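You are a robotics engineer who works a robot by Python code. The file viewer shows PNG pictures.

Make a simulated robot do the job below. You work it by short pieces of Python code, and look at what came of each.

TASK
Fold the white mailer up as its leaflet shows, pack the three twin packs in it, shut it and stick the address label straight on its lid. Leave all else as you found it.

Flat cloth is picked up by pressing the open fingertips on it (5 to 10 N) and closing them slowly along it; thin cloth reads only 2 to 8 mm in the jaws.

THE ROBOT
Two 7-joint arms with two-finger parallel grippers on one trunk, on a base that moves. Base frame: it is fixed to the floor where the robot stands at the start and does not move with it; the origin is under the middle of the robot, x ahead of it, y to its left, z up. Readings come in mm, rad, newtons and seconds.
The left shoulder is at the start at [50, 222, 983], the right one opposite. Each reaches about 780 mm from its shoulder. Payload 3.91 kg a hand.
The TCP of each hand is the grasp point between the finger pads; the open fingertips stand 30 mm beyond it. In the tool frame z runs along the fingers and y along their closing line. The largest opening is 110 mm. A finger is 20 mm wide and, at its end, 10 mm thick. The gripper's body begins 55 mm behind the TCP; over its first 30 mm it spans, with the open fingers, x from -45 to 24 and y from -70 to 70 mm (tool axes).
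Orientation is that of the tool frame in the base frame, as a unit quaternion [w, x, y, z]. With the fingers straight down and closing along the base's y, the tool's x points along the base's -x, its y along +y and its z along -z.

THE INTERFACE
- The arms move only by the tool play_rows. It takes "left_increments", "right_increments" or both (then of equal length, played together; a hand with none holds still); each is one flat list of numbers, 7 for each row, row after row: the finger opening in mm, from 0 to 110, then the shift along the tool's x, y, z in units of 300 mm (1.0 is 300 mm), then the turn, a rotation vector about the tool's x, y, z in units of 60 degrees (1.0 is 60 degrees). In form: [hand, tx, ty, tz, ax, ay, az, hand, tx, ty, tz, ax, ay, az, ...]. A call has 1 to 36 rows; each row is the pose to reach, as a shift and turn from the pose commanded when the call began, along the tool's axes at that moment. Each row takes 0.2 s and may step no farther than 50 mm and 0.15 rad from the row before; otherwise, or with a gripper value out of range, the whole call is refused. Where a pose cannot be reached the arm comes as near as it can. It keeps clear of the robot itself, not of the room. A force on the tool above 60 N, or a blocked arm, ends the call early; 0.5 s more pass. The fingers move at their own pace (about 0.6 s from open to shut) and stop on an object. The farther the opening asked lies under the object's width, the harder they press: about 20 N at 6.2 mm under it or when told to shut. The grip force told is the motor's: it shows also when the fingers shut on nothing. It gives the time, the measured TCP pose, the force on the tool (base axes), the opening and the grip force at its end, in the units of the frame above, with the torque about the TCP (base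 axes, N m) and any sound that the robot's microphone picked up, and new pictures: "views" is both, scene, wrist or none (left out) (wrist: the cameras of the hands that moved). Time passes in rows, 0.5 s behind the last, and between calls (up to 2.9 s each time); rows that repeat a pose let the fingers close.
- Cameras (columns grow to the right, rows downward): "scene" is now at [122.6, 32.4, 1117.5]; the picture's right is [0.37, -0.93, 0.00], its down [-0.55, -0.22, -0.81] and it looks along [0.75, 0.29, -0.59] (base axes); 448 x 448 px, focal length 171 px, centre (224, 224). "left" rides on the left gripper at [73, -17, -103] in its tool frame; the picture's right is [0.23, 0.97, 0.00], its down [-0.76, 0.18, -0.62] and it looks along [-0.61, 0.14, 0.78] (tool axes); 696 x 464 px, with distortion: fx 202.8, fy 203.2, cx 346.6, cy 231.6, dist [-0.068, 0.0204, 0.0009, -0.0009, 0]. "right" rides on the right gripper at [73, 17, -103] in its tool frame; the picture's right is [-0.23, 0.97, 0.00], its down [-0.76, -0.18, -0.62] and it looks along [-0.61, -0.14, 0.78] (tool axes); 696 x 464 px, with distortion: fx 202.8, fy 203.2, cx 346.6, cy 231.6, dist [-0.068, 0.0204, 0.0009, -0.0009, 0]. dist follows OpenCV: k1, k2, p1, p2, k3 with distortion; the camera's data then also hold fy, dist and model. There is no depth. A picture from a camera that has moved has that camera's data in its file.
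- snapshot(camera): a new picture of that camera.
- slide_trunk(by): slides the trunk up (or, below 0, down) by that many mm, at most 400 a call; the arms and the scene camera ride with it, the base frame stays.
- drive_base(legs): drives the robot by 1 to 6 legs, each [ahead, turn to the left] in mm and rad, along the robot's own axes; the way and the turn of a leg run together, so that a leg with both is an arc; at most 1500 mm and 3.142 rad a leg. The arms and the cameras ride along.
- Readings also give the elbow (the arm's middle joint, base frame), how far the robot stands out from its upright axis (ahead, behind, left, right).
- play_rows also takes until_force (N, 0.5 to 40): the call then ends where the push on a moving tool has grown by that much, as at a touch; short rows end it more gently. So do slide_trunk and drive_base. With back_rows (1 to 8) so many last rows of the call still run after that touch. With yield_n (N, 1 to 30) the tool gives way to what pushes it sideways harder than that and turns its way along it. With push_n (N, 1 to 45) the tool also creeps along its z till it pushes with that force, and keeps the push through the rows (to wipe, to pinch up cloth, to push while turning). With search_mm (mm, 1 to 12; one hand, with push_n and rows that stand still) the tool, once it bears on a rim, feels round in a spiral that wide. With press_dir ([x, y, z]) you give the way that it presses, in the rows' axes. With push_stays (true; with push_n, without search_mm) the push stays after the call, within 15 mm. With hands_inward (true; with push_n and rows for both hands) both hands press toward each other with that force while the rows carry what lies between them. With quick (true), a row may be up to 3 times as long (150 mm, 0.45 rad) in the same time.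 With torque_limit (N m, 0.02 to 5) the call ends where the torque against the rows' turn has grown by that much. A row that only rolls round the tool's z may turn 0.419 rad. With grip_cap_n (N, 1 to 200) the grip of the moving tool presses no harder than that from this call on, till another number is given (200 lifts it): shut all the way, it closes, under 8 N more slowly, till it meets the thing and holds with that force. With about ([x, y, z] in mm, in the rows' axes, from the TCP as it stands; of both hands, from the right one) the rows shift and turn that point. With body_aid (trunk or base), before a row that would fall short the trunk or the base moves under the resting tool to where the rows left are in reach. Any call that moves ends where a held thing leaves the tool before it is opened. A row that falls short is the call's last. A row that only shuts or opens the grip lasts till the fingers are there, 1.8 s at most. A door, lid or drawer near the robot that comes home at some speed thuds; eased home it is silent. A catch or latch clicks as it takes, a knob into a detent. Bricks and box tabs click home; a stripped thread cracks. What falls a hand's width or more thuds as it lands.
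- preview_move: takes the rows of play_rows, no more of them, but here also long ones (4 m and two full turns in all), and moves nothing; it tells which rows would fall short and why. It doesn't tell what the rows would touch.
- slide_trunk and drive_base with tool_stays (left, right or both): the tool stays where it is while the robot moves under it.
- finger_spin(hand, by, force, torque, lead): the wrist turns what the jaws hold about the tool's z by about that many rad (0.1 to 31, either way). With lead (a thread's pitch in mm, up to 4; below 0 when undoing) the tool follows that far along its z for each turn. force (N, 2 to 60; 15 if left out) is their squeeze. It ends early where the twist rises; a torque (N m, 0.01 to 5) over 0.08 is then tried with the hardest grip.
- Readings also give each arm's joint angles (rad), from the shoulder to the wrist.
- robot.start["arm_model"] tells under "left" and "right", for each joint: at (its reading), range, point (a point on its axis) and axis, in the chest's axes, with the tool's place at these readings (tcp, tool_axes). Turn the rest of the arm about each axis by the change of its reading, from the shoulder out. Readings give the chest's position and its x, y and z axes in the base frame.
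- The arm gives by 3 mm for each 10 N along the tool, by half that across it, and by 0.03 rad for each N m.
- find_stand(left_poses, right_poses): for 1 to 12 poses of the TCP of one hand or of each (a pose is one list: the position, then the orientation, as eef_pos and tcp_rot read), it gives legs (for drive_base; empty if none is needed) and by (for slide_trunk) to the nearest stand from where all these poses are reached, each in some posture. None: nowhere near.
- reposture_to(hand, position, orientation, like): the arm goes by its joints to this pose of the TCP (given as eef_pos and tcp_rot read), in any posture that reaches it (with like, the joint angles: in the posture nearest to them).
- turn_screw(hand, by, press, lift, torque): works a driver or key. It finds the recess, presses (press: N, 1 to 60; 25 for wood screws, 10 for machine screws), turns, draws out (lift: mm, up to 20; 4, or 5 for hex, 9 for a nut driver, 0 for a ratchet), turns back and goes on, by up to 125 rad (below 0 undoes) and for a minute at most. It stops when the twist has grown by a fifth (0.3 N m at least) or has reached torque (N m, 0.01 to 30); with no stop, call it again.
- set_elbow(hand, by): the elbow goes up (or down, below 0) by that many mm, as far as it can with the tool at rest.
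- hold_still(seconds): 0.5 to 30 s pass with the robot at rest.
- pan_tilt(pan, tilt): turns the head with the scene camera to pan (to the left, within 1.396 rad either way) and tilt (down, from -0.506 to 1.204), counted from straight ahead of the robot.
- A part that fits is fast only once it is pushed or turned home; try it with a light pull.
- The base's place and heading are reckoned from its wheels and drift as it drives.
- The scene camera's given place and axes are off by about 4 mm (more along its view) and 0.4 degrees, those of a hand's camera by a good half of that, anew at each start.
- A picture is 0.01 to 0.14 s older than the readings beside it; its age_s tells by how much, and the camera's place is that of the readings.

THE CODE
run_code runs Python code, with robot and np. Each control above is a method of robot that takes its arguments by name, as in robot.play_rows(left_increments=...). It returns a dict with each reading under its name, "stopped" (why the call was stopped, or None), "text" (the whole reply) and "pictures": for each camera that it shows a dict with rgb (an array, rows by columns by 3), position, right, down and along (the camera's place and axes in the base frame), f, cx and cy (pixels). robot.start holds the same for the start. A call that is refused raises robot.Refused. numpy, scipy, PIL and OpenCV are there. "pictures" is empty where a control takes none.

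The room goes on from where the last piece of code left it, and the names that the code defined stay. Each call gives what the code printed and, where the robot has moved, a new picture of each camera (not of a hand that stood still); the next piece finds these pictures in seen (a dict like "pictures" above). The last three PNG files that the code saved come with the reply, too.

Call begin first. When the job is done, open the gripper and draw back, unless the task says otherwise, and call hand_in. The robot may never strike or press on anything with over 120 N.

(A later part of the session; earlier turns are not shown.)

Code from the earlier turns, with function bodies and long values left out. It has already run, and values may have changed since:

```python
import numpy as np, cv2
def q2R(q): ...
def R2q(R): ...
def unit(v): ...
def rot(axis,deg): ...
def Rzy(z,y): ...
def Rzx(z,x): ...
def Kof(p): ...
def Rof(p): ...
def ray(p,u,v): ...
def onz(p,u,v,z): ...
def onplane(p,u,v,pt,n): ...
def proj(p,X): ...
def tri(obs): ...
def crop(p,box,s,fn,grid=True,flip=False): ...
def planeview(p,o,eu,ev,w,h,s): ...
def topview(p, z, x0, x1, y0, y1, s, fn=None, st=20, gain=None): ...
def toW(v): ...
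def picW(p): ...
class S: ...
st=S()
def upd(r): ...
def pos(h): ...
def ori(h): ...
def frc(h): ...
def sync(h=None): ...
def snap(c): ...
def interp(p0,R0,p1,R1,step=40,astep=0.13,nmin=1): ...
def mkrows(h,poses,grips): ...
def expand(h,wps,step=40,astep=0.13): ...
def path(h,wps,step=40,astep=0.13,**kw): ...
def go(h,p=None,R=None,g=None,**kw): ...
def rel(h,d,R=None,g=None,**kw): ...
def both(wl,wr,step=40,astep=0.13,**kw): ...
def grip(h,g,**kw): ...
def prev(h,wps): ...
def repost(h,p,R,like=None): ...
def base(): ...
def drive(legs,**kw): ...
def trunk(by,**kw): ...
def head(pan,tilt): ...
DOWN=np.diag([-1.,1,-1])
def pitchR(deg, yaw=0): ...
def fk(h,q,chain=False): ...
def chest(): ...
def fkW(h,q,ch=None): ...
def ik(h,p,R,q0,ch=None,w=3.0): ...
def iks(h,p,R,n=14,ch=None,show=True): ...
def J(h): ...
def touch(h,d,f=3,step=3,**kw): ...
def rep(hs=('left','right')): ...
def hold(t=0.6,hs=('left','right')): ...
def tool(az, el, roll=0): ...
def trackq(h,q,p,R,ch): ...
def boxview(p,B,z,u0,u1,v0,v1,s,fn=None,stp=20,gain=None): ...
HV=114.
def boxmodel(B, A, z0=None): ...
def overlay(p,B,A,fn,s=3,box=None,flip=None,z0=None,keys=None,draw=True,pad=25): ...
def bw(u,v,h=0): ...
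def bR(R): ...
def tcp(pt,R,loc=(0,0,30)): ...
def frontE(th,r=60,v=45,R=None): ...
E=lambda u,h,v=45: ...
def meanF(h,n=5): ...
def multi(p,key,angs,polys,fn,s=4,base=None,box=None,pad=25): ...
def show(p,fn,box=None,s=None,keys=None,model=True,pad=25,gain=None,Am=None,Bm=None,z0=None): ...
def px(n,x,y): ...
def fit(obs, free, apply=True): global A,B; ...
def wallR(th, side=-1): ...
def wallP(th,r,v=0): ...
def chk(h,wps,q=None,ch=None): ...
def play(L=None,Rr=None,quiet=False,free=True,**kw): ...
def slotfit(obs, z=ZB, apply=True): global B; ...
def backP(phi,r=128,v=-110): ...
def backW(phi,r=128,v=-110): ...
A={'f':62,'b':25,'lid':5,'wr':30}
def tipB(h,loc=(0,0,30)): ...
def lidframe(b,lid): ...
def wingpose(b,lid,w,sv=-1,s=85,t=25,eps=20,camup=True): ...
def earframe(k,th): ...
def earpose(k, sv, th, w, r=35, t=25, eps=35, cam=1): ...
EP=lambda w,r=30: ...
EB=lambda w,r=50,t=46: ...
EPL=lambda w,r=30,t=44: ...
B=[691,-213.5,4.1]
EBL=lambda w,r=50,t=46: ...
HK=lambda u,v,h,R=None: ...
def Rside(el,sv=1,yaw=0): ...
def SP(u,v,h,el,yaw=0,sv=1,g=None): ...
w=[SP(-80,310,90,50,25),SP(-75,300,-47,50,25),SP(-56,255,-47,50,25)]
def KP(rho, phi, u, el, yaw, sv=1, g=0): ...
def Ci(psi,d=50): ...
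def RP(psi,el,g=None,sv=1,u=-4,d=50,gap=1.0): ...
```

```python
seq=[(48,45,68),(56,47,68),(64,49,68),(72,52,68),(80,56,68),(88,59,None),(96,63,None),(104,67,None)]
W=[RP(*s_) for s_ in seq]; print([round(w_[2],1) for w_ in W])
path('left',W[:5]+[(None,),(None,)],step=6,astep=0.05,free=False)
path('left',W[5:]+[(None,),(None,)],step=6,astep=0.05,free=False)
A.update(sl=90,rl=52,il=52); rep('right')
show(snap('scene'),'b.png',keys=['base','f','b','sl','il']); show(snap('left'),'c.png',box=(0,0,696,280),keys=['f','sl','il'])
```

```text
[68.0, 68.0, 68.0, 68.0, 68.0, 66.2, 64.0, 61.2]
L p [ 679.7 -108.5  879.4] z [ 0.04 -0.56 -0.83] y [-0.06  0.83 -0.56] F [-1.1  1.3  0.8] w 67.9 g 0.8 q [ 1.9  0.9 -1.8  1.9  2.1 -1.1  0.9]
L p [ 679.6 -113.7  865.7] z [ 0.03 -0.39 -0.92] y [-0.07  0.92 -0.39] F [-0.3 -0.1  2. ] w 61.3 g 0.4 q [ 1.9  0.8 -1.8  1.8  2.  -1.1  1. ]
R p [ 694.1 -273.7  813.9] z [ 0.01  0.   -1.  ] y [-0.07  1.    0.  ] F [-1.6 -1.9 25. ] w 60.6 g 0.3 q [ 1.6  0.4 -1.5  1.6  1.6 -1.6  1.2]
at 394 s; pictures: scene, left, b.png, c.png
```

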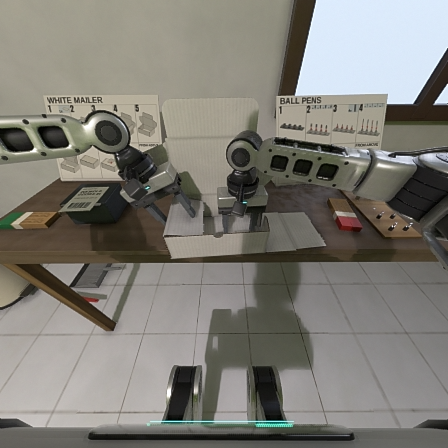

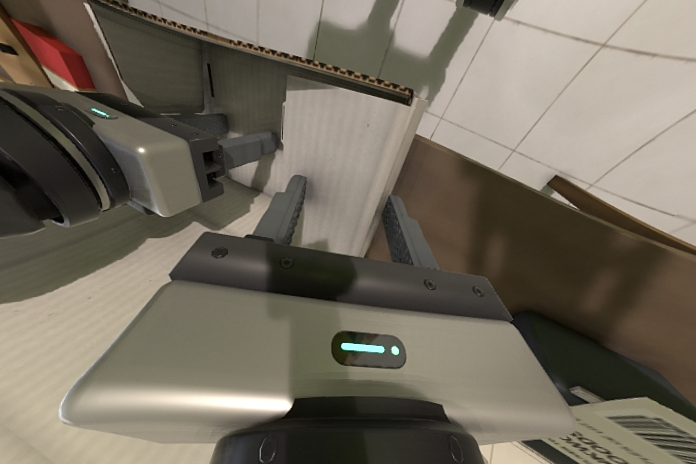

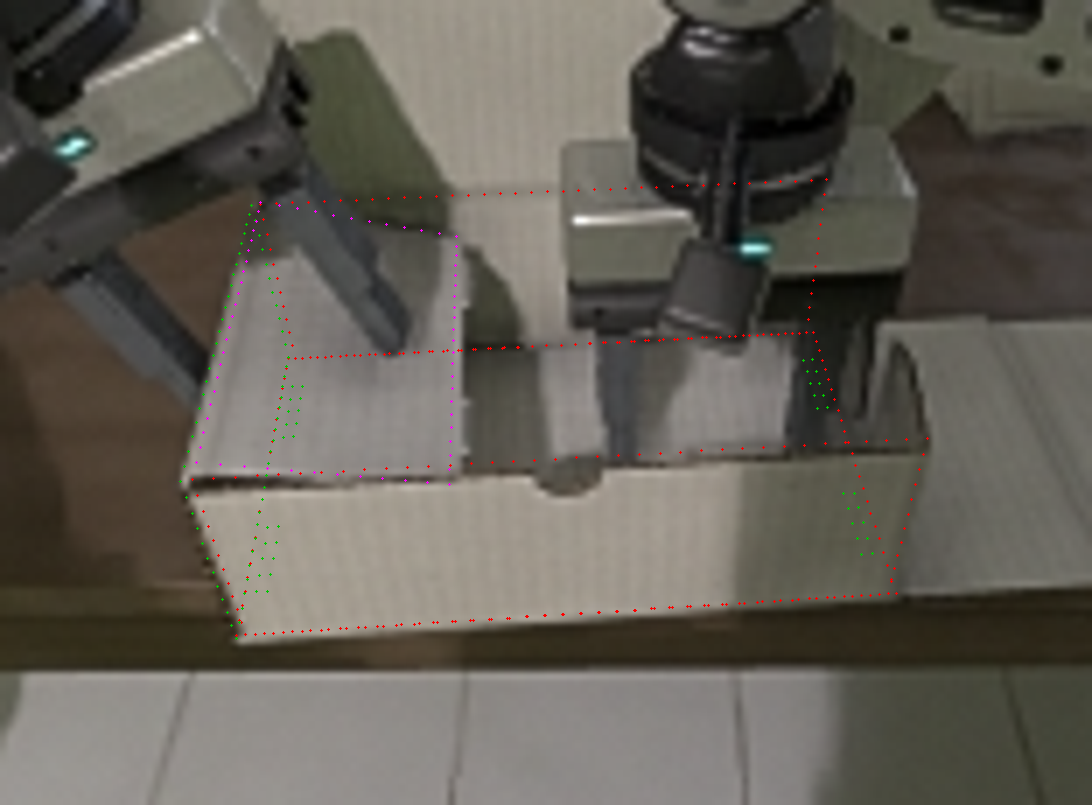

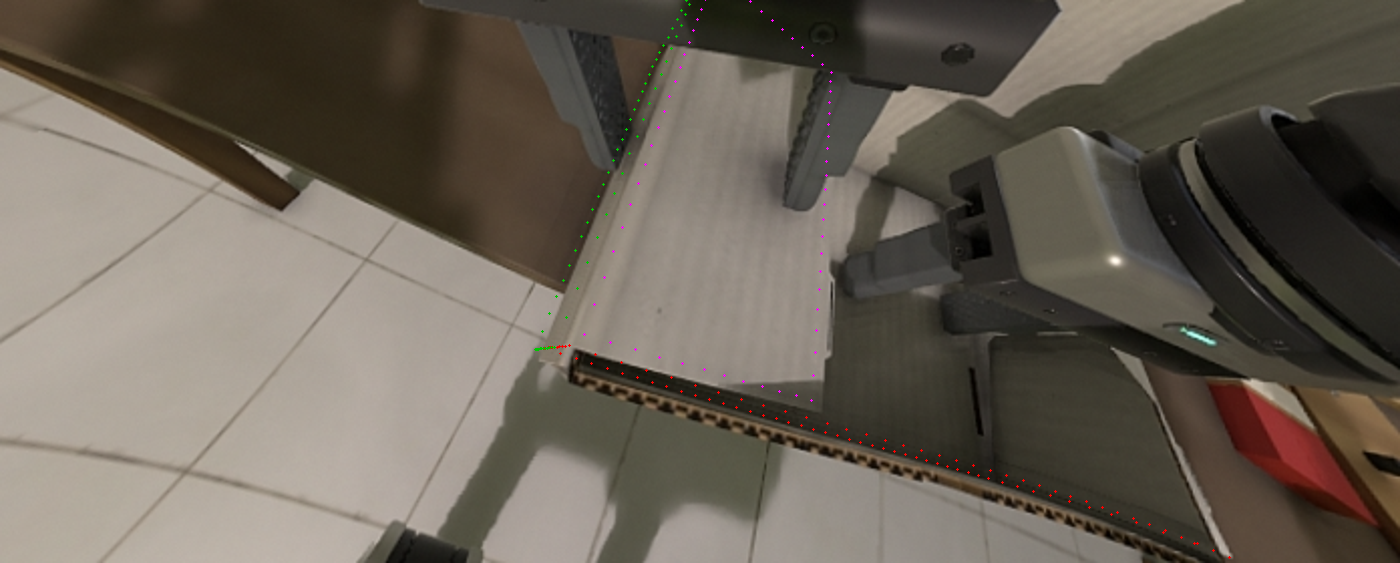

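```python
seq=[(112,71),(120,75),(128,78),(135,81),(142,83),(148,85)]
W=[RP(*s_,gap=0.5) for s_ in seq]; print([round(w_[2],1) for w_ in W])
path('left',W+[(None,),(None,)],step=8,astep=0.08,free=False)
seq=[(154,87),(159,88),(164,89),(169,90)]
W=[RP(*s_,gap=0.0) for s_ in seq]; print([round(w_[2],1) for w_ in W])
path('left',W+[(None,),(None,)],step=8,astep=0.08,free=False)
A.update(sl=90,rl=85,il=84); rep('right')
show(snap('right'),'b.png',box=(300,0,696,280),keys=['base','sl','il']); show(snap('left'),'c.png',box=(0,0,696,280),keys=['f','sl','il'])
```

```text
[57.3, 53.4, 49.1, 44.9, 40.3, 36.0]
L p [ 680.8 -111.3  848.2] z [ 0.   -0.08 -1.  ] y [-0.07  0.99 -0.08] F [-1.2 -1.   2.8] w 38.9 g 1.7 q [ 2.   0.6 -1.9  1.8  1.9 -1.3  1.2]
   >> stopped in row 8 (left hand): the held thing left the tool; the commanded pose is now the measured one
[31.0, 27.1, 23.1, 18.9]
L p [ 678.7 -111.1  844.9] z [ 0.01 -0.02 -1.  ] y [-0.07  1.   -0.02] F [ 0.6 -5.5  8.6] w 23.1 g 11.9 q [ 2.   0.6 -2.   1.8  1.9 -1.3  1.2]
R p [ 694.1 -273.7  813.4] z [ 0.01  0.   -1.  ] y [-0.07  1.    0.  ] F [1.2 0.8 2.6] w 59.9 g 0.0 q [ 1.6  0.3 -1.5  1.6  1.6 -1.6  1.2]
at 397 s; pictures: scene, left, b.png, c.png
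```

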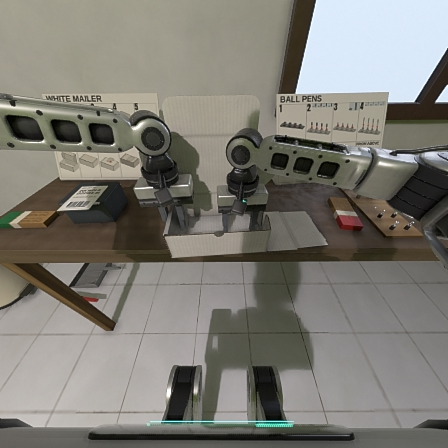

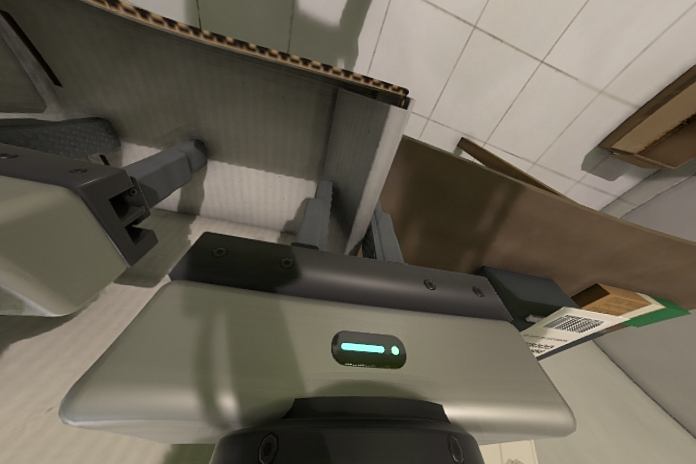

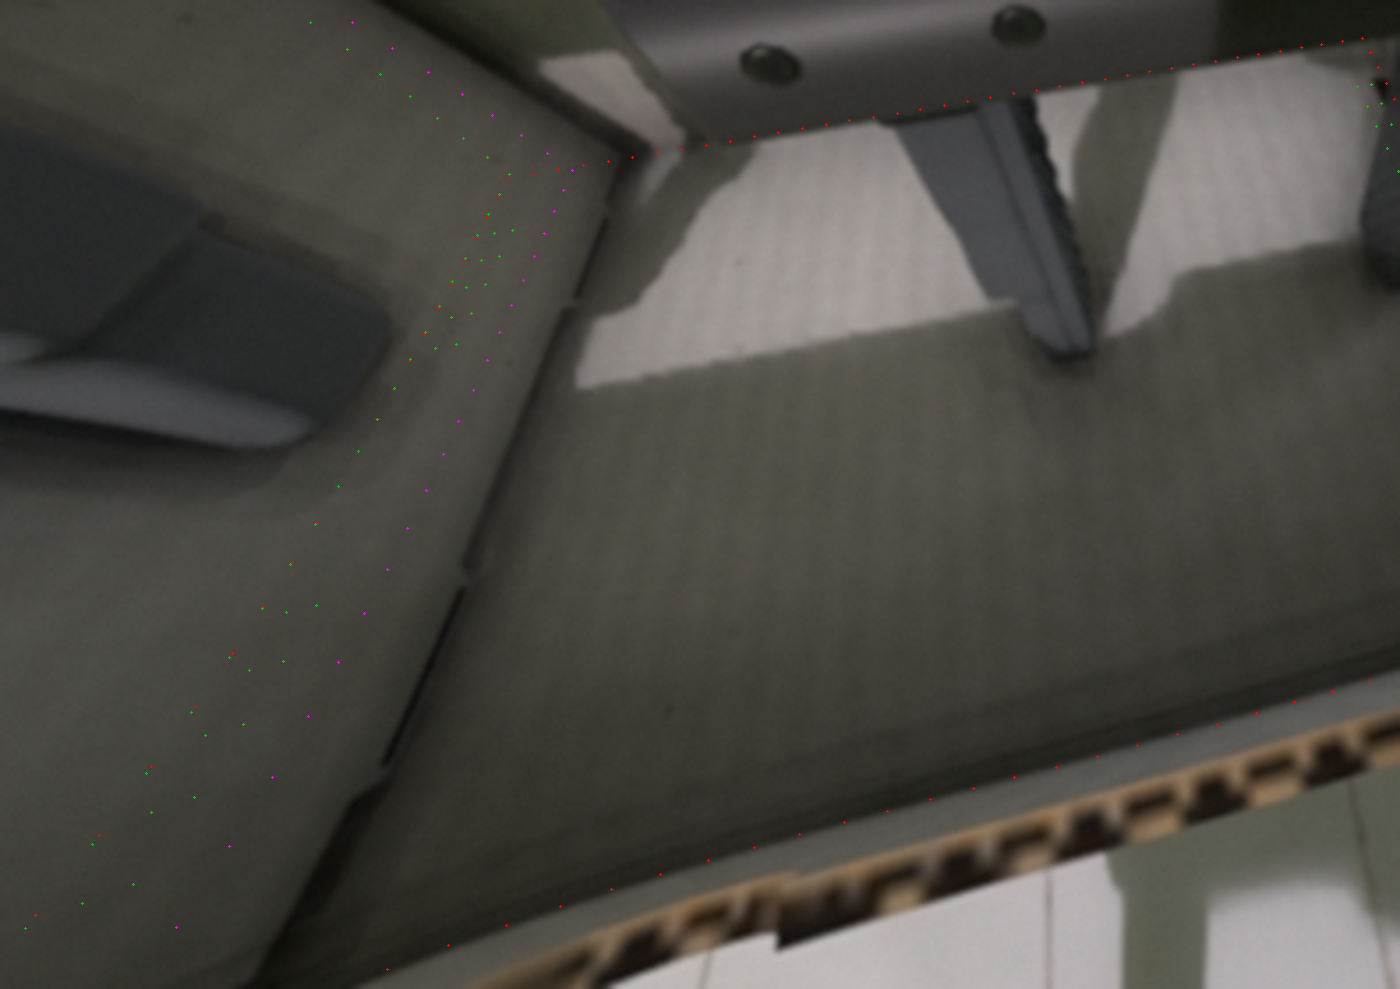

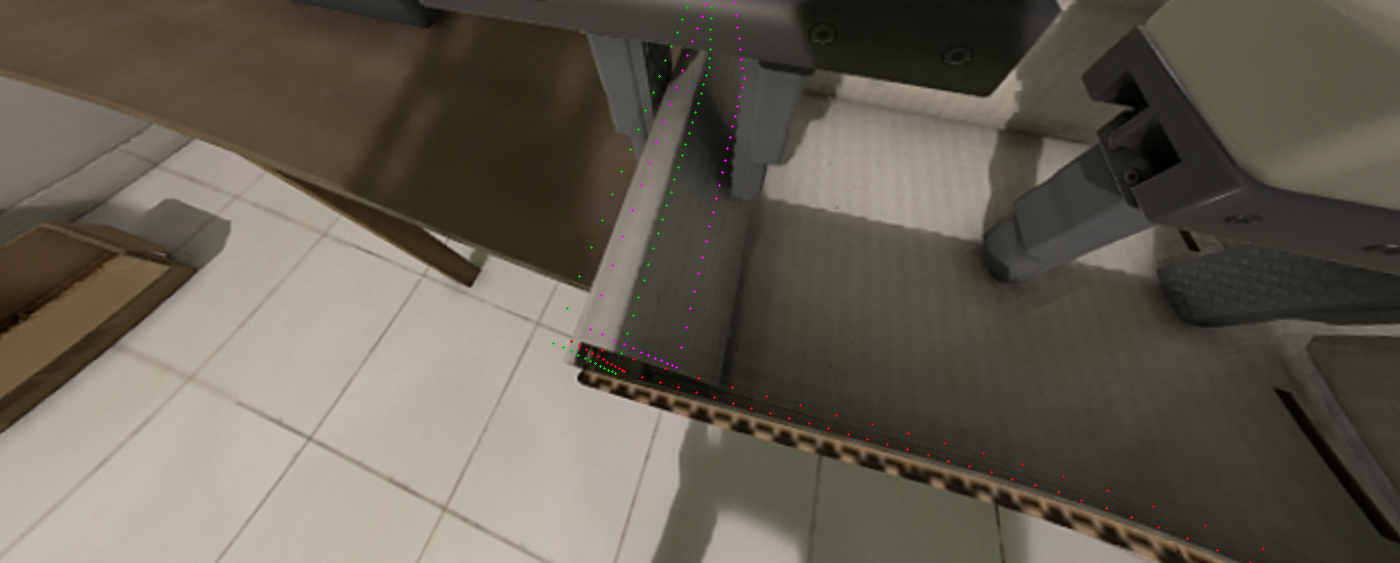

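```python
sync('right'); rel('right',[0,0,2.5],free=False)
rel('left',[0,1,3],free=False); hold(0.6,'left')
for g_,dy in ((15,2.5),(11,2),(6,1.5),(0,0)):
    path('left',[(st.cmd['left'][0]+[0,dy,0.5],None,g_),(None,),(None,),(None,)],free=False)
show(snap('right'),'b.png',box=(300,0,696,280),keys=['base','sl','il']); show(snap('left'),'c.png',box=(0,0,696,280),keys=['f','sl','il'])
```

```text
R p [ 694.  -273.4  814. ] z [ 0.01  0.   -1.  ] y [-0.07  1.    0.  ] F [ 0.  -0.9  0.2] w 60.4 g 0.2 q [ 1.6  0.4 -1.5  1.6  1.6 -1.6  1.2]
L p [ 679.4 -106.2  845.3] z [ 0.   -0.01 -1.  ] y [-0.07  1.   -0.01] F [-0.2 -2.1  3.9] w 23.1 g 12.0 q [ 2.   0.6 -2.   1.8  1.9 -1.4  1.2]
L p [ 679.4 -106.2  845.3] z [ 0.   -0.01 -1.  ] y [-0.07  1.   -0.01] F [ 0.7 -0.9  3.8] w 23.1 g 12.2 q [ 2.   0.6 -2.   1.8  1.9 -1.4  1.2]
L p [ 678.6 -104.8  845.2] z [ 0.   -0.02 -1.  ] y [-0.07  1.   -0.02] F [ 1.  -0.4  4.7] w 21.9 g 18.0 q [ 2.   0.6 -2.   1.8  1.9 -1.3  1.2]
L p [ 679.7 -103.9  844.8] z [ 0.   -0.02 -1.  ] y [-0.07  1.   -0.02] F [-0.  -1.4  2.8] w 21.8 g 17.7 q [ 2.   0.6 -2.   1.8  1.9 -1.4  1.2]
L p [ 677.3 -102.2  845.7] z [ 0.   -0.01 -1.  ] y [-0.08  1.   -0.01] F [ 0.3 -0.5  0.3] w 21.5 g 16.8 q [ 2.   0.6 -2.   1.8  1.9 -1.4  1.2]
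L p [ 677.5 -101.9  845.2] z [ 0.   -0.02 -1.  ] y [-0.08  1.   -0.02] F [ 0.4 -1.2  0.9] w 21.5 g 16.9 q [ 2.   0.6 -2.   1.8  1.9 -1.4  1.2]
at 403 s; pictures: scene, left, b.png, c.png
```

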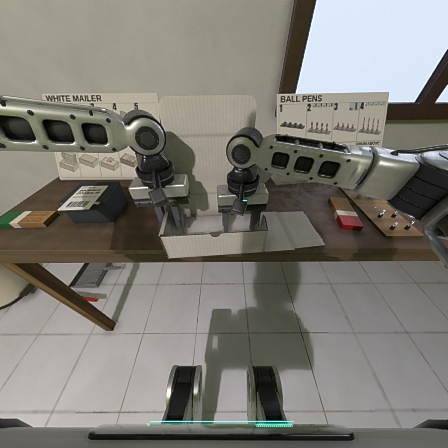

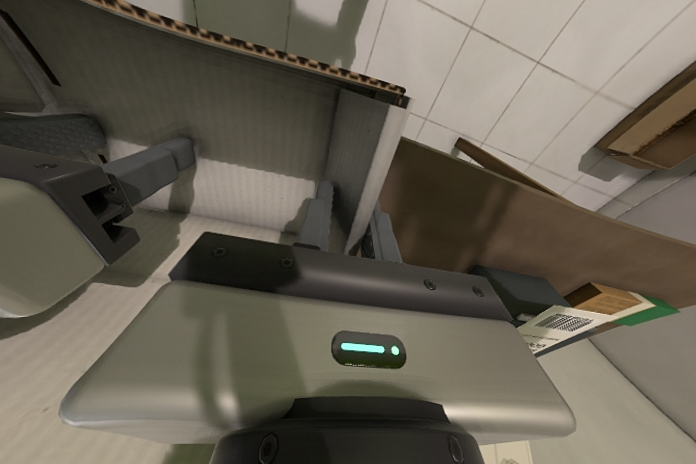

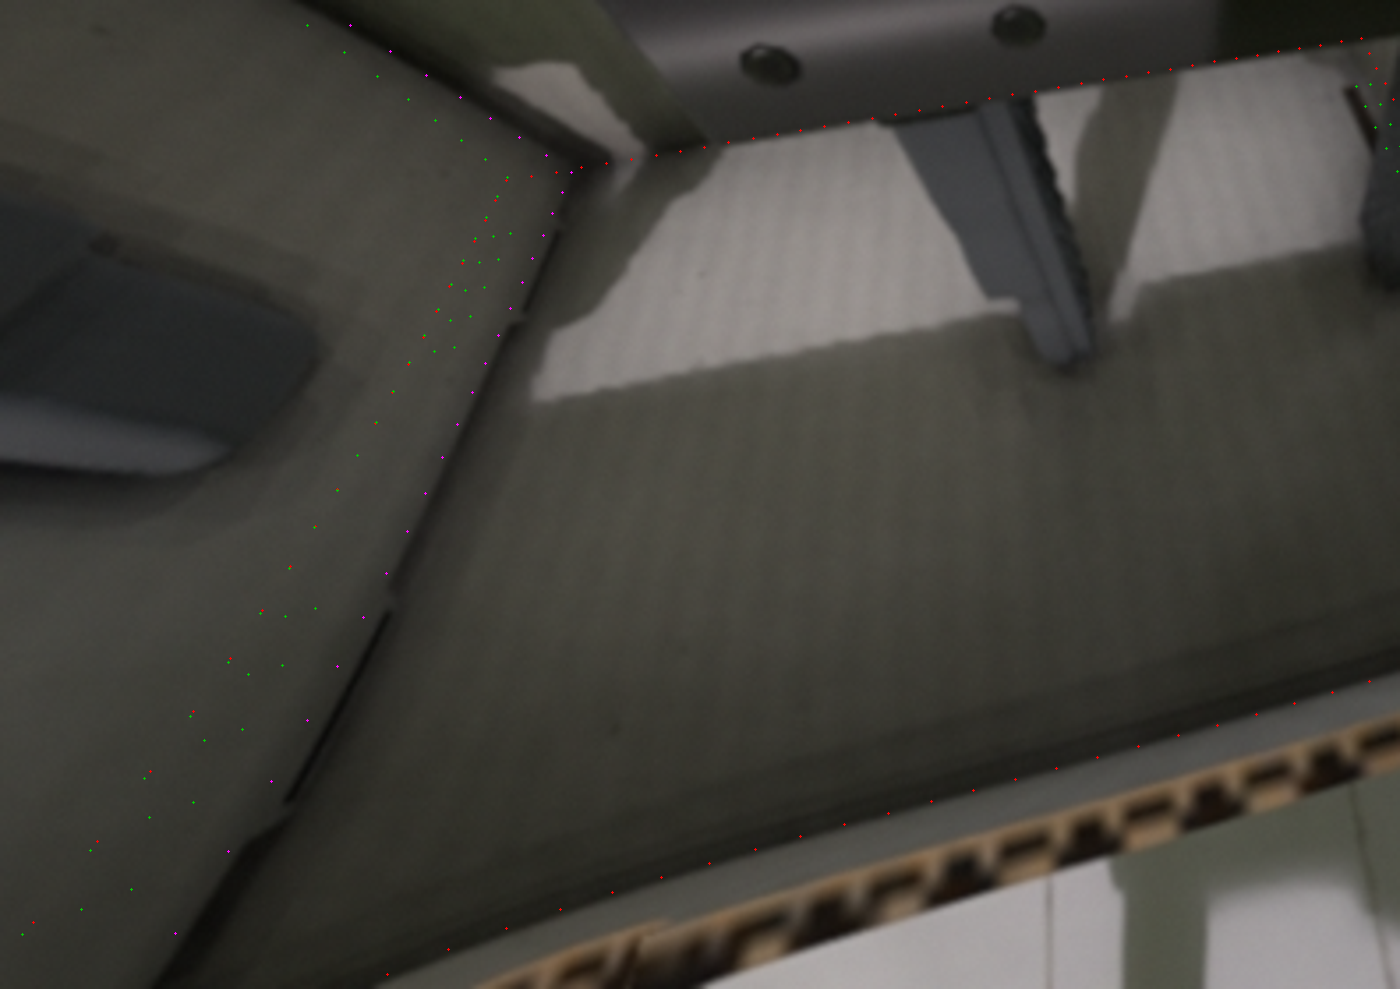

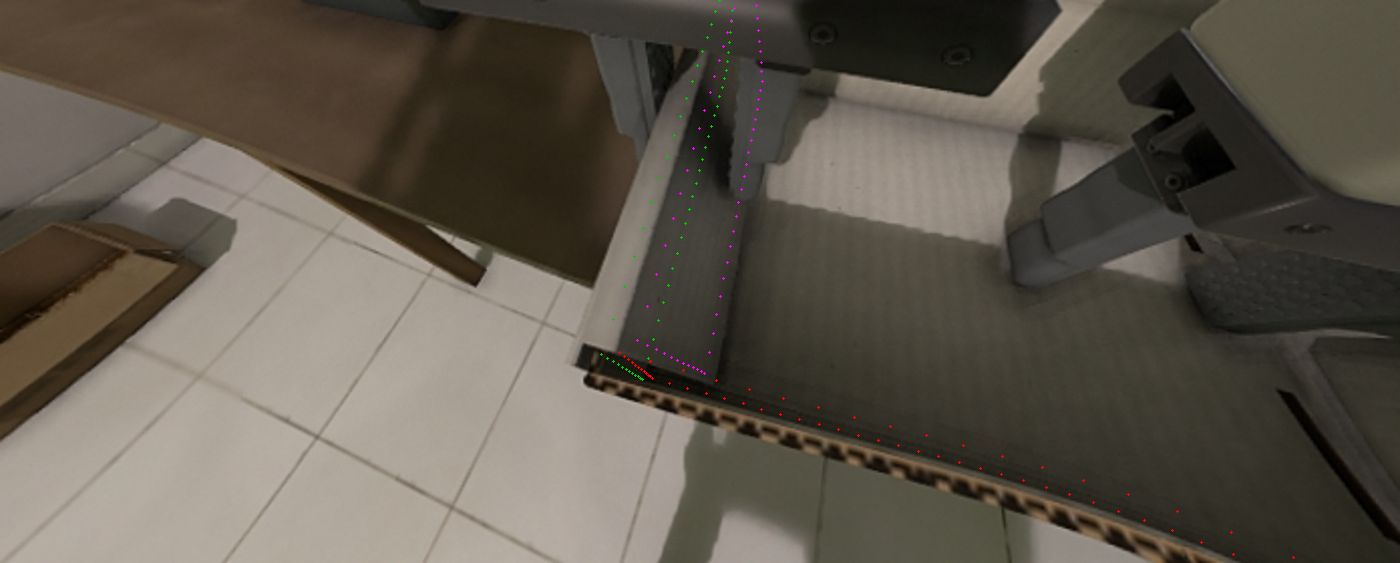

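```python
sync('left'); grip('left',33,free=False)
z_=st.cmd['left'][0].copy(); z_[2]=819; z_[1]-=3
path('left',[(z_,bR(DOWN)),(None,)],step=5,free=False)
path('left',[(None,None,0),(None,),(None,),(None,)],free=False)
hold(0.8)
show(snap('right'),'b.png',box=(300,0,696,280),keys=['base','sl','il']); show(snap('left'),'c.png',box=(0,0,696,280),keys=['f','sl','il'])
```

```text
L p [ 678.3 -102.8  844.5] z [ 0.01 -0.   -1.  ] y [-0.08  1.   -0.  ] F [-1.   0.1 -0.3] w 32.6 g 0.3 q [ 2.   0.6 -2.   1.8  1.9 -1.4  1.2]
L p [ 678.6 -104.1  819.3] z [ 0.    0.01 -1.  ] y [-0.07  1.    0.01] F [-0.3  0.6  2.3] w 33.7 g 2.2 q [ 2.   0.6 -2.   1.8  1.8 -1.3  1.2]
L p [ 678.5 -103.9  820.2] z [ 0. -0. -1.] y [-0.07  1.   -0.  ] F [-0.9  1.3  3. ] w 22.5 g 17.6 q [ 2.   0.6 -2.   1.8  1.8 -1.3  1.2]
L p [ 678.5 -104.   820.2] z [ 0.  0. -1.] y [-0.07  1.    0.  ] F [0.7 2.1 3.8] w 22.0 g 16.6 q [ 2.   0.6 -2.   1.8  1.8 -1.3  1.2]
R p [ 694.1 -274.1  815.5] z [ 0.01  0.   -1.  ] y [-0.07  1.    0.  ] F [ 0.1 -0.6  0.4] w 60.4 g 0.1 q [ 1.6  0.4 -1.5  1.6  1.6 -1.6  1.2]
at 408 s; pictures: scene, left, b.png, c.png
```

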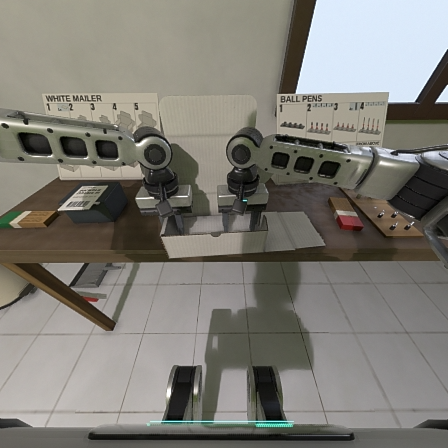

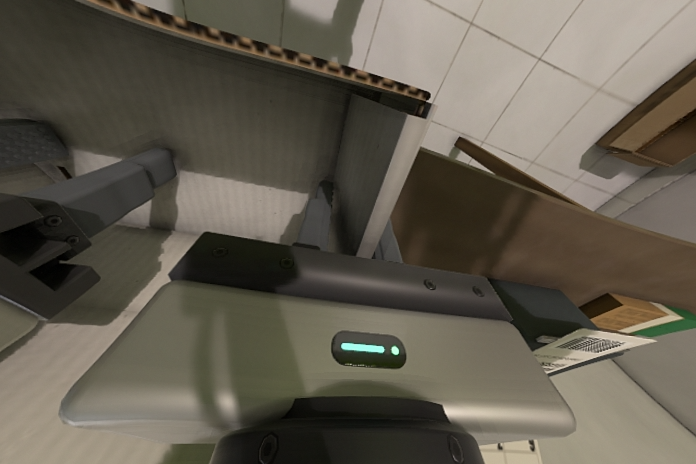

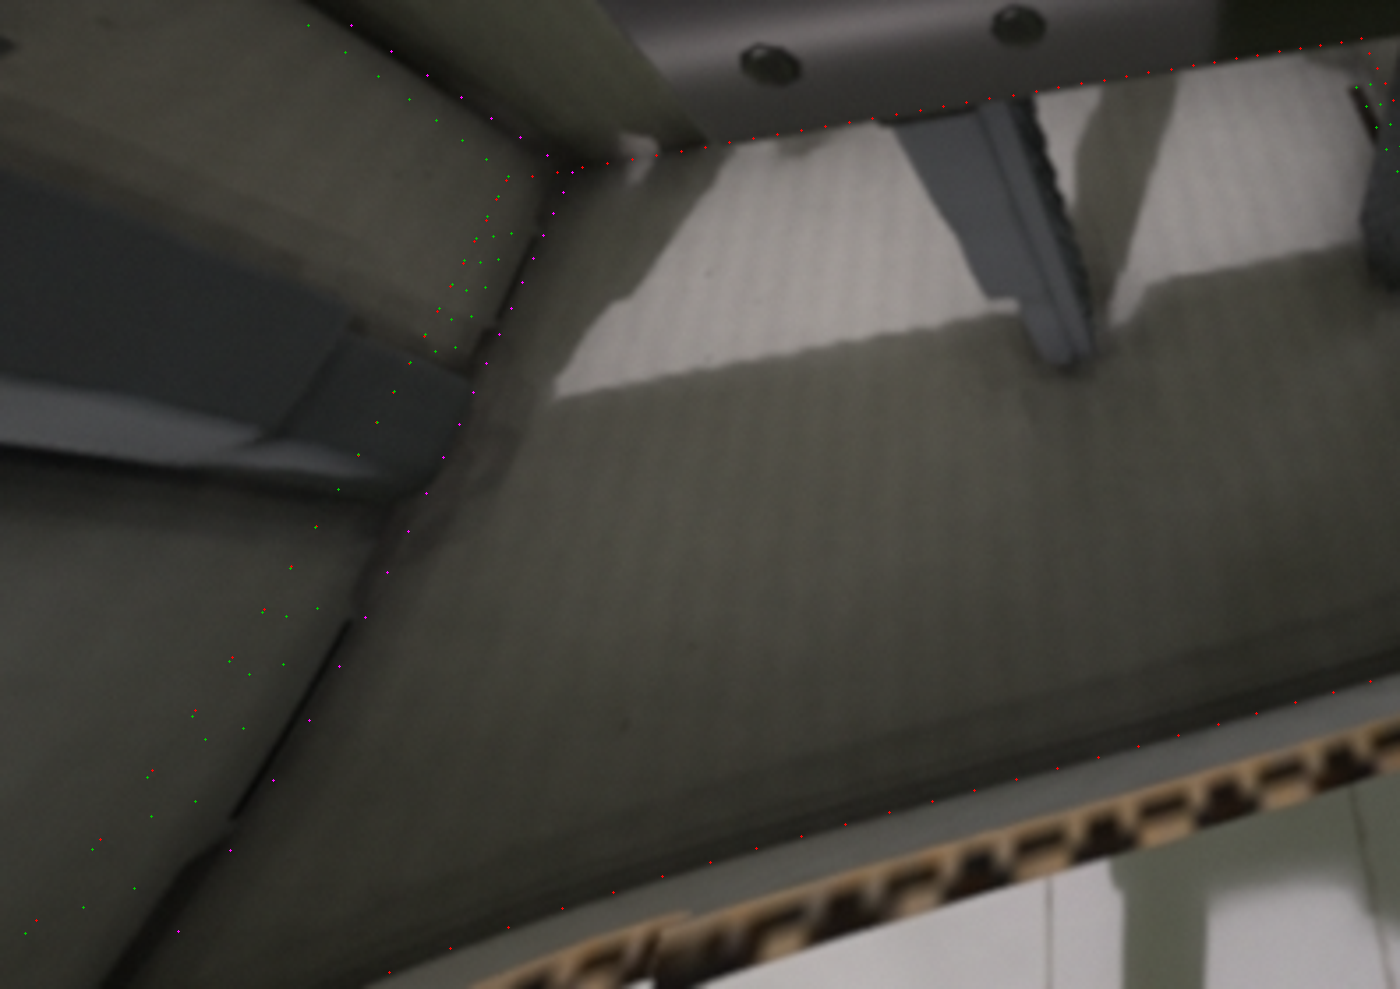

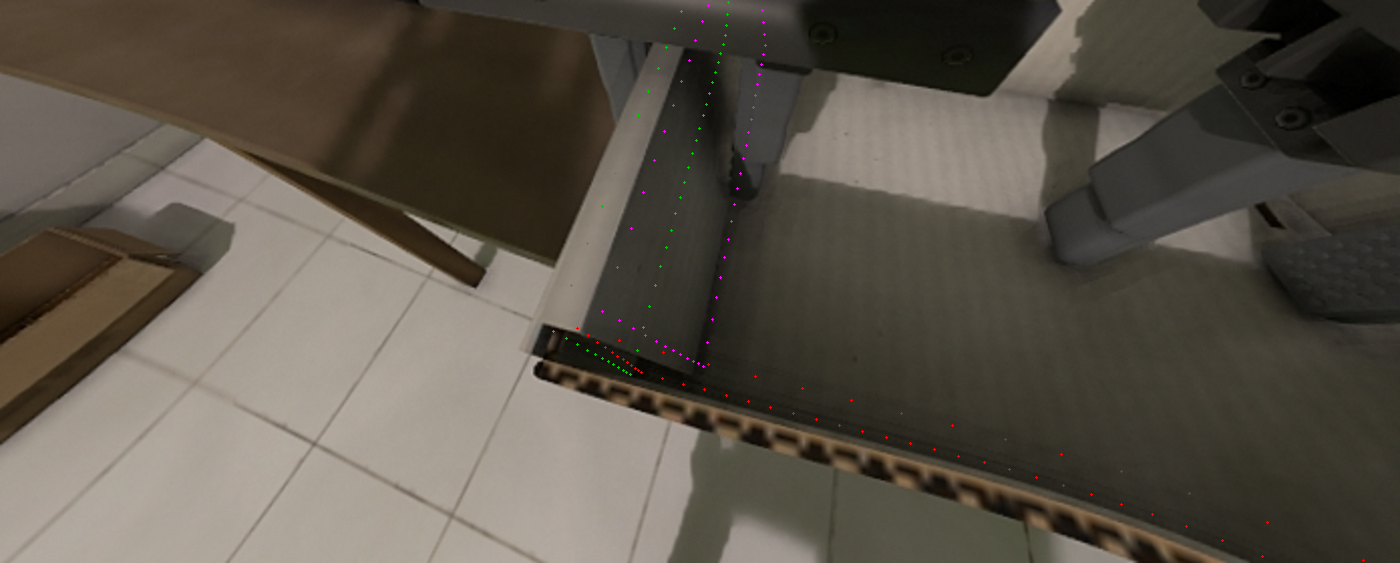

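```python
sync('right'); path('right',[(st.cmd['right'][0]+[0,0,-14],),(None,)],step=4,free=False)
sync('left'); P0,R0=st.cmd['left']; piv=P0+R0@np.array([0,11,30.]); Xb=rot([0,0,1],B[2])[:,0]; Yb=rot([0,0,1],B[2])[:,1]
for a_,dy,dz in ((3,1,1),(6,2,1.5),(9,3,2),(12,4,2.5)):
    Q=rot(Xb,-a_); path('left',[(piv+Q@(P0-piv)+Yb*dy+[0,0,dz],Q@R0),(None,),(None,)],free=False)
    if st.r['left_gripper_width']<12: break
hold(0.6)
show(snap('right'),'b.png',box=(300,0,696,280),keys=['base','sl','il']); show(snap('left'),'c.png',box=(0,0,696,280),keys=['f','sl','il'])
```

```text
R p [ 694.5 -274.2  812.8] z [ 0.01  0.   -1.  ] y [-0.07  1.    0.  ] F [-3.  -6.5 25.3] w 60.4 g 0.0 q [ 1.6  0.3 -1.5  1.6  1.6 -1.6  1.2]
L p [678.3 -98.4 819.5] z [ 0.01 -0.03 -1.  ] y [-0.07  1.   -0.03] F [2.2 7.8 0.8] w 11.9 g 15.4 q [ 2.   0.6 -2.   1.8  1.8 -1.3  1.2]
L p [678.3 -97.8 819.5] z [ 0.01 -0.02 -1.  ] y [-0.07  1.   -0.02] F [1.8 8.5 1.2] w 10.7 g 12.0 q [ 2.   0.6 -2.   1.8  1.8 -1.3  1.2]
R p [ 694.5 -274.2  812.8] z [ 0.01  0.   -1.  ] y [-0.07  1.    0.  ] F [-2.4 -5.8 23.6] w 60.4 g 0.1 q [ 1.6  0.3 -1.5  1.6  1.6 -1.6  1.2]
at 411 s; pictures: scene, left, b.png, c.png
```

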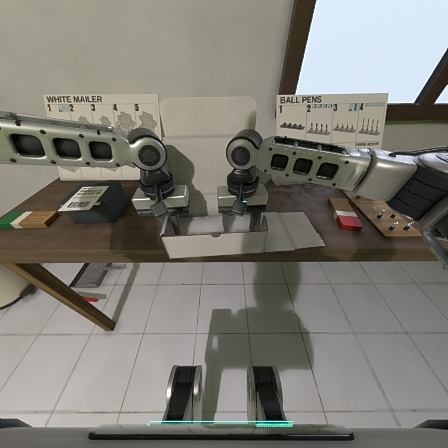

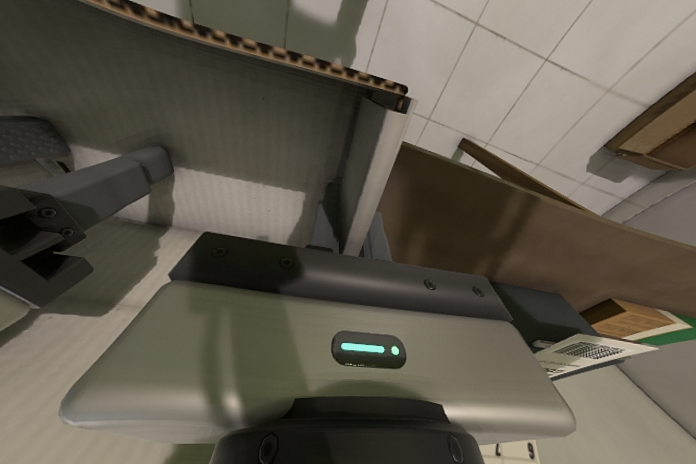

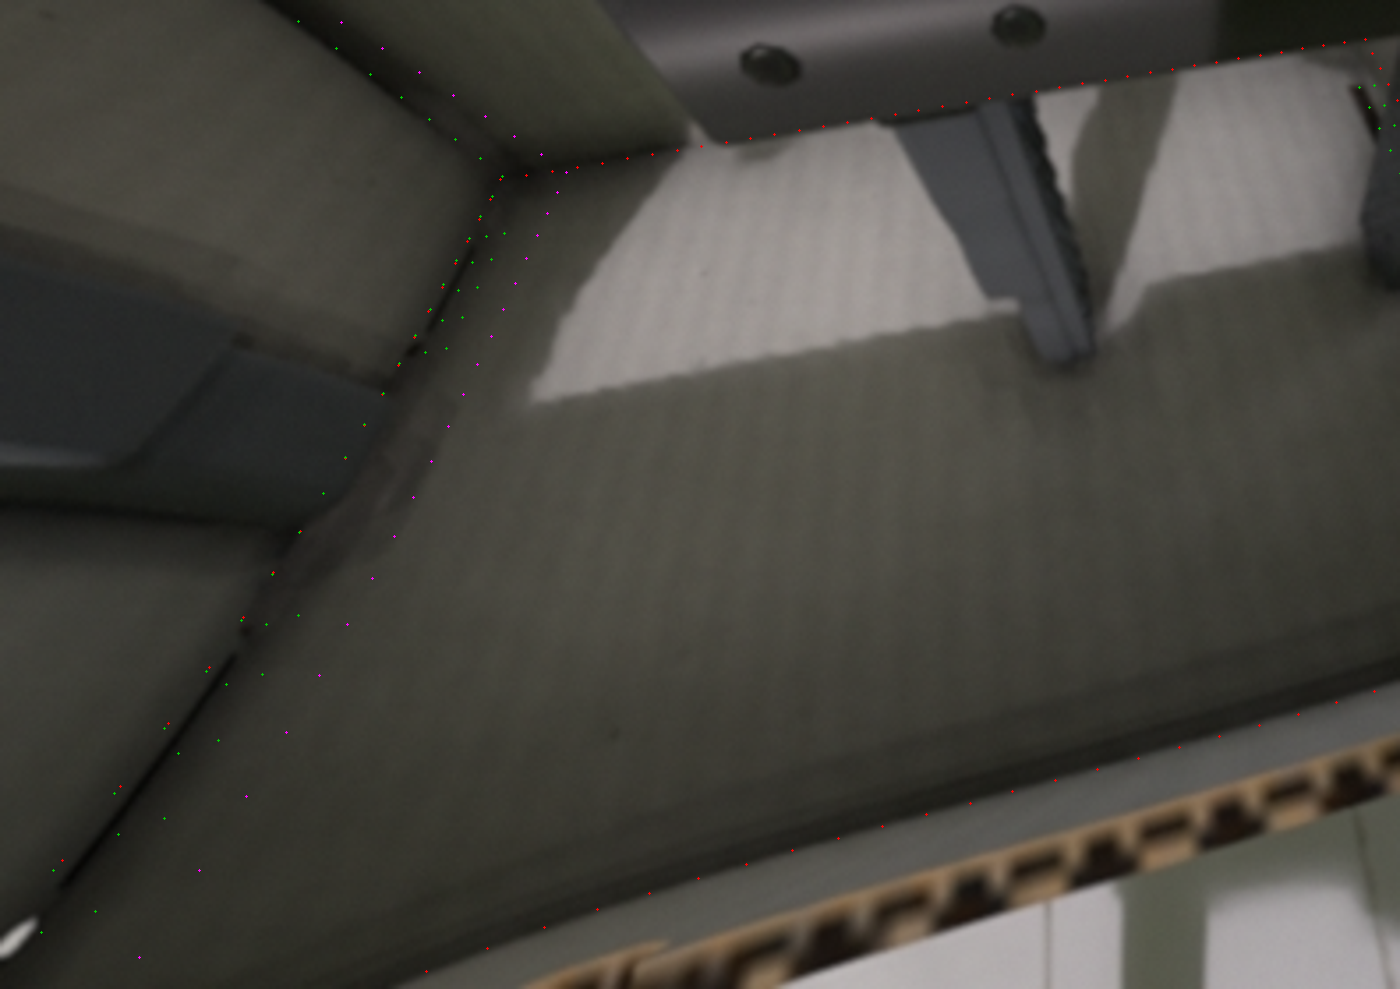

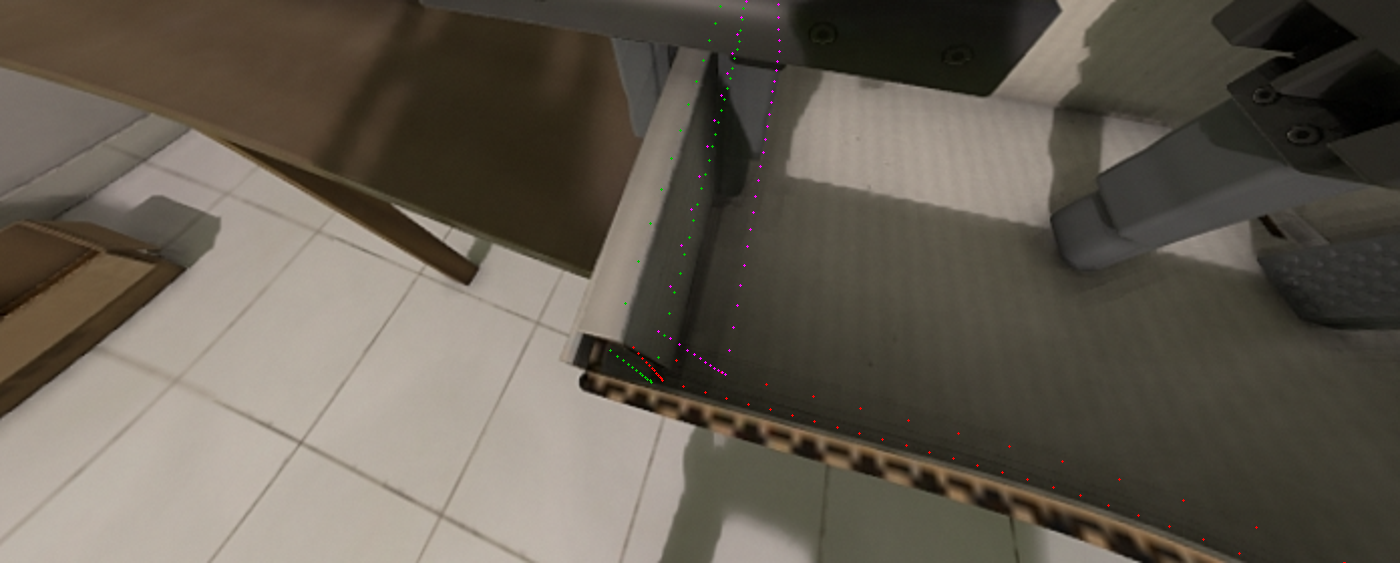

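```python
print(st.r['text'][-300:])
Pn=pos('left').copy()
for dy,dz in ((0,0),(2,0),(4,0),(4,-2),(4,-4)):
    path('left',[(Pn+Yb*dy+[0,0,dz],bR(DOWN)),(None,),(None,),(None,)],free=False)
hold(0.6)
A.update(rl=90,il=90)
show(snap('right'),'b.png',box=(480,0,696,220),model=False,gain=(20,140)); show(snap('left'),'c.png',box=(0,0,696,280),keys=['f','sl','il'])
```

```text
983.9]
trunk travel left (down, up): [-228.0, 254.0]
robot x, y, heading: [299.9, -146.3, 0.297]
stands out: [498.0, 293.0, 447.0, 364.0]
chest position: [298.5, -147.3, 987.9]
chest axes: [[0.9569, 0.2903, 0.0019], [-0.2903, 0.9569, -0.0003], [-0.0019, -0.0003, 1.0]]
head pan, tilt: [-0.002, 0.749]
L p [678.8 -98.2 819.3] z [ 0.01  0.01 -1.  ] y [-0.07  1.    0.01] F [-1.1  3.4  4.2] w 8.7 g 19.5 q [ 2.   0.6 -2.   1.8  1.8 -1.3  1.2]
L p [678.8 -98.1 819.3] z [ 0.01  0.01 -1.  ] y [-0.07  1.    0.01] F [ 2.9 -3.1  2.6] w 8.6 g 20.3 q [ 2.   0.6 -2.   1.8  1.8 -1.3  1.2]
L p [677.4 -96.  818.7] z [ 0.  0. -1.] y [-0.07  1.    0.  ] F [ 2.4 -6.7  0.3] w 8.6 g 20.2 q [ 2.   0.6 -2.   1.8  1.8 -1.3  1.2]
L p [677.4 -96.  818.7] z [ 0.  0. -1.] y [-0.07  1.    0.  ] F [-0.7 -4.4  6.6] w 8.6 g 19.3 q [ 2.   0.6 -2.   1.8  1.8 -1.3  1.2]
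L p [677.4 -96.  818.6] z [ 0.  0. -1.] y [-0.07  1.    0.  ] F [-1.4 -5.2  9.1] w 8.6 g 20.5 q [ 2.   0.6 -2.   1.8  1.8 -1.3  1.2]
L p [677.4 -96.  818.6] z [ 0.  0. -1.] y [-0.07  1.    0.  ] F [-1.4 -4.8  9. ] w 8.7 g 19.9 q [ 2.   0.6 -2.   1.8  1.8 -1.3  1.2]
R p [ 695.3 -272.8  812.1] z [ 0.01  0.   -1.  ] y [-0.07  1.    0.  ] F [-0.1 -1.9 22.1] w 60.4 g 0.0 q [ 1.6  0.3 -1.5  1.6  1.6 -1.6  1.2]
at 416 s; pictures: scene, b.png, c.png
```

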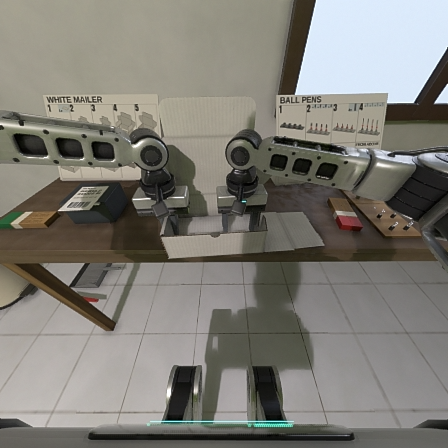

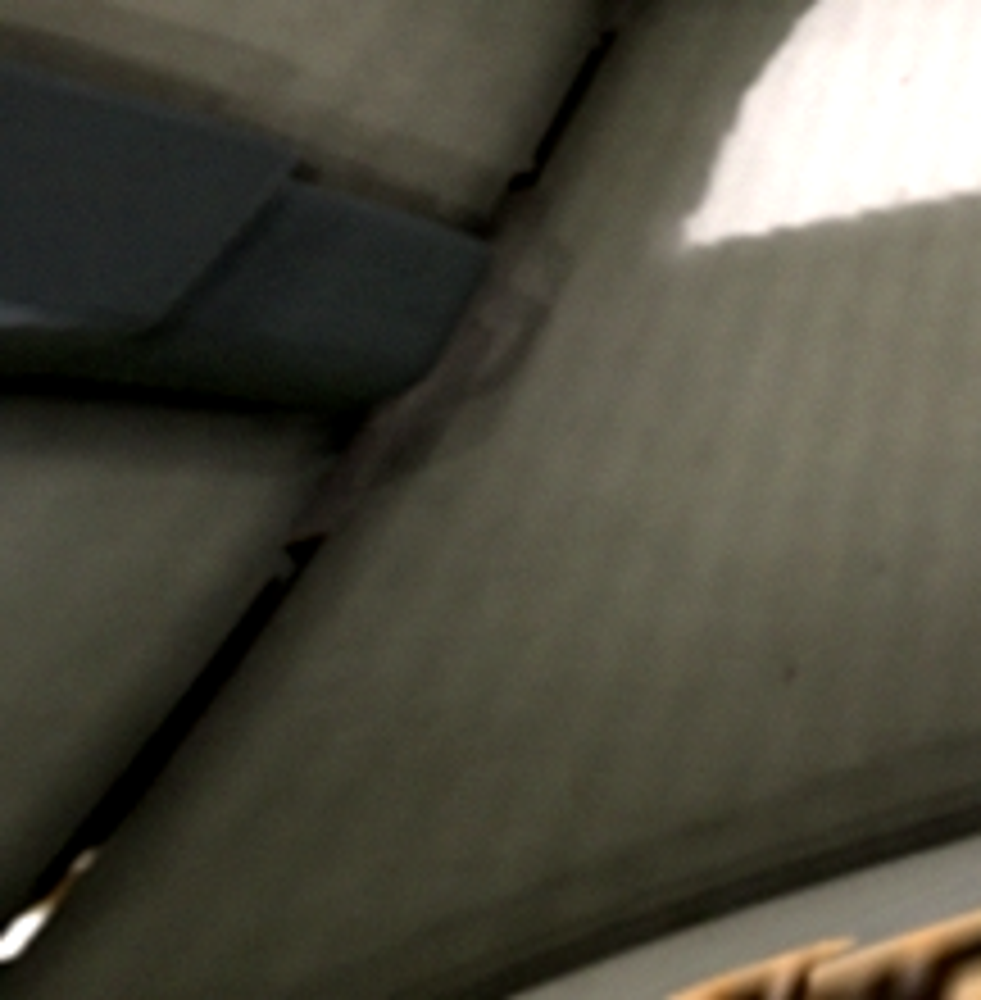

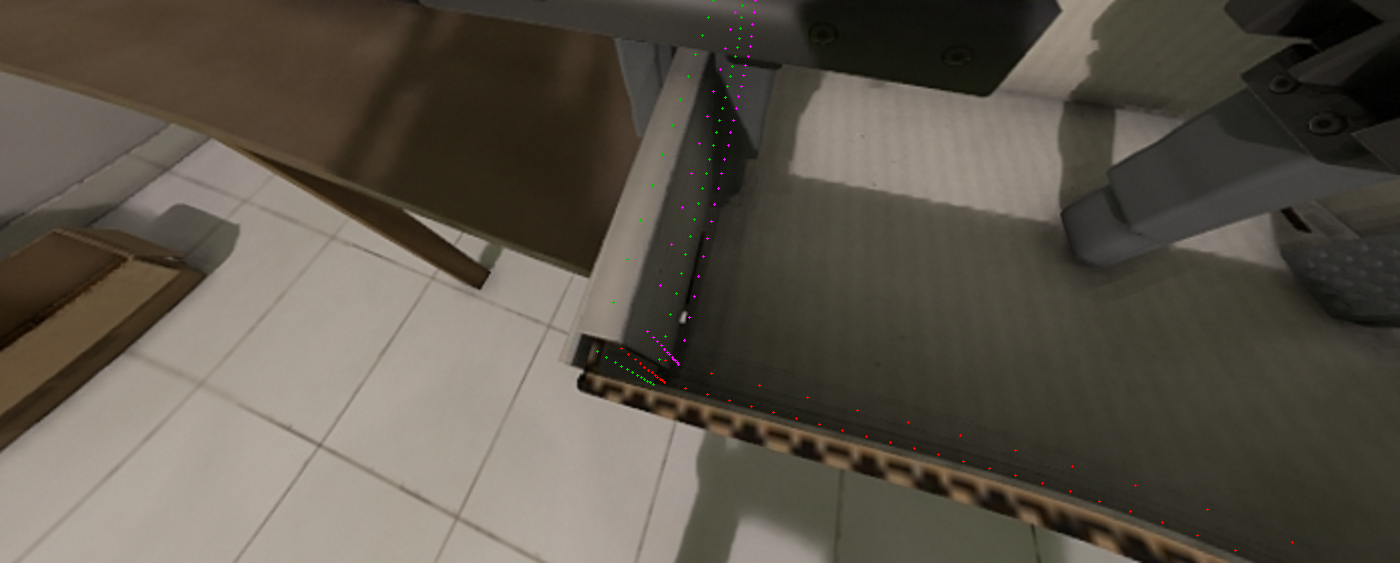

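```python
LOG=[]
def upd(r):
    if 'left_eef_pos' in r: st.r=r
    LOG.append(r.get('text',''))
    for l in r.get('text','').split('\n'):
        if any(k in l.lower() for k in('sound','heard','click','thud','crack')): print('   ** ',l)
    for c,p in r.get('pictures',{}).items(): st.pics[c]=picW(p)
    return r
for dz in (-7,-10,-13,-16):
    path('left',[(Pn+Yb*3+[0,0,dz],bR(DOWN)),(None,),(None,),(None,)],free=False)
    if pos('left')[2]<815.5: break
show(snap('right'),'b.png',box=(480,0,696,220),model=False,gain=(20,140)); show(snap('left'),'c.png',box=(200,20,500,280),model=False)
```

```text
L p [677.4 -96.2 818.2] z [ 0.    0.01 -1.  ] y [-0.07  1.    0.01] F [-2.5 -0.6 14.5] w 8.7 g 20.0 q [ 2.   0.6 -2.   1.8  1.8 -1.3  1.2]
   **  heard: click, click
L p [679.  -97.9 818.3] z [ 0.    0.01 -1.  ] y [-0.07  1.    0.01] F [-0.3  0.1 20.6] w 8.8 g 19.5 q [ 2.   0.6 -2.   1.8  1.8 -1.3  1.2]
   >> heard: click, click
L p [678.  -96.6 815.9] z [ 0.01  0.01 -1.  ] y [-0.07  1.    0.01] F [-2.3  2.4 20.6] w 8.8 g 19.8 q [ 2.   0.6 -2.   1.8  1.8 -1.3  1.2]
L p [678.2 -96.8 813. ] z [ 0.01  0.01 -1.  ] y [-0.07  1.    0.01] F [-0.8 -1.3 21.9] w 8.8 g 20.1 q [ 1.9  0.6 -2.   1.8  1.8 -1.3  1.2]
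at 420 s; pictures: scene, left, b.png, c.png
```

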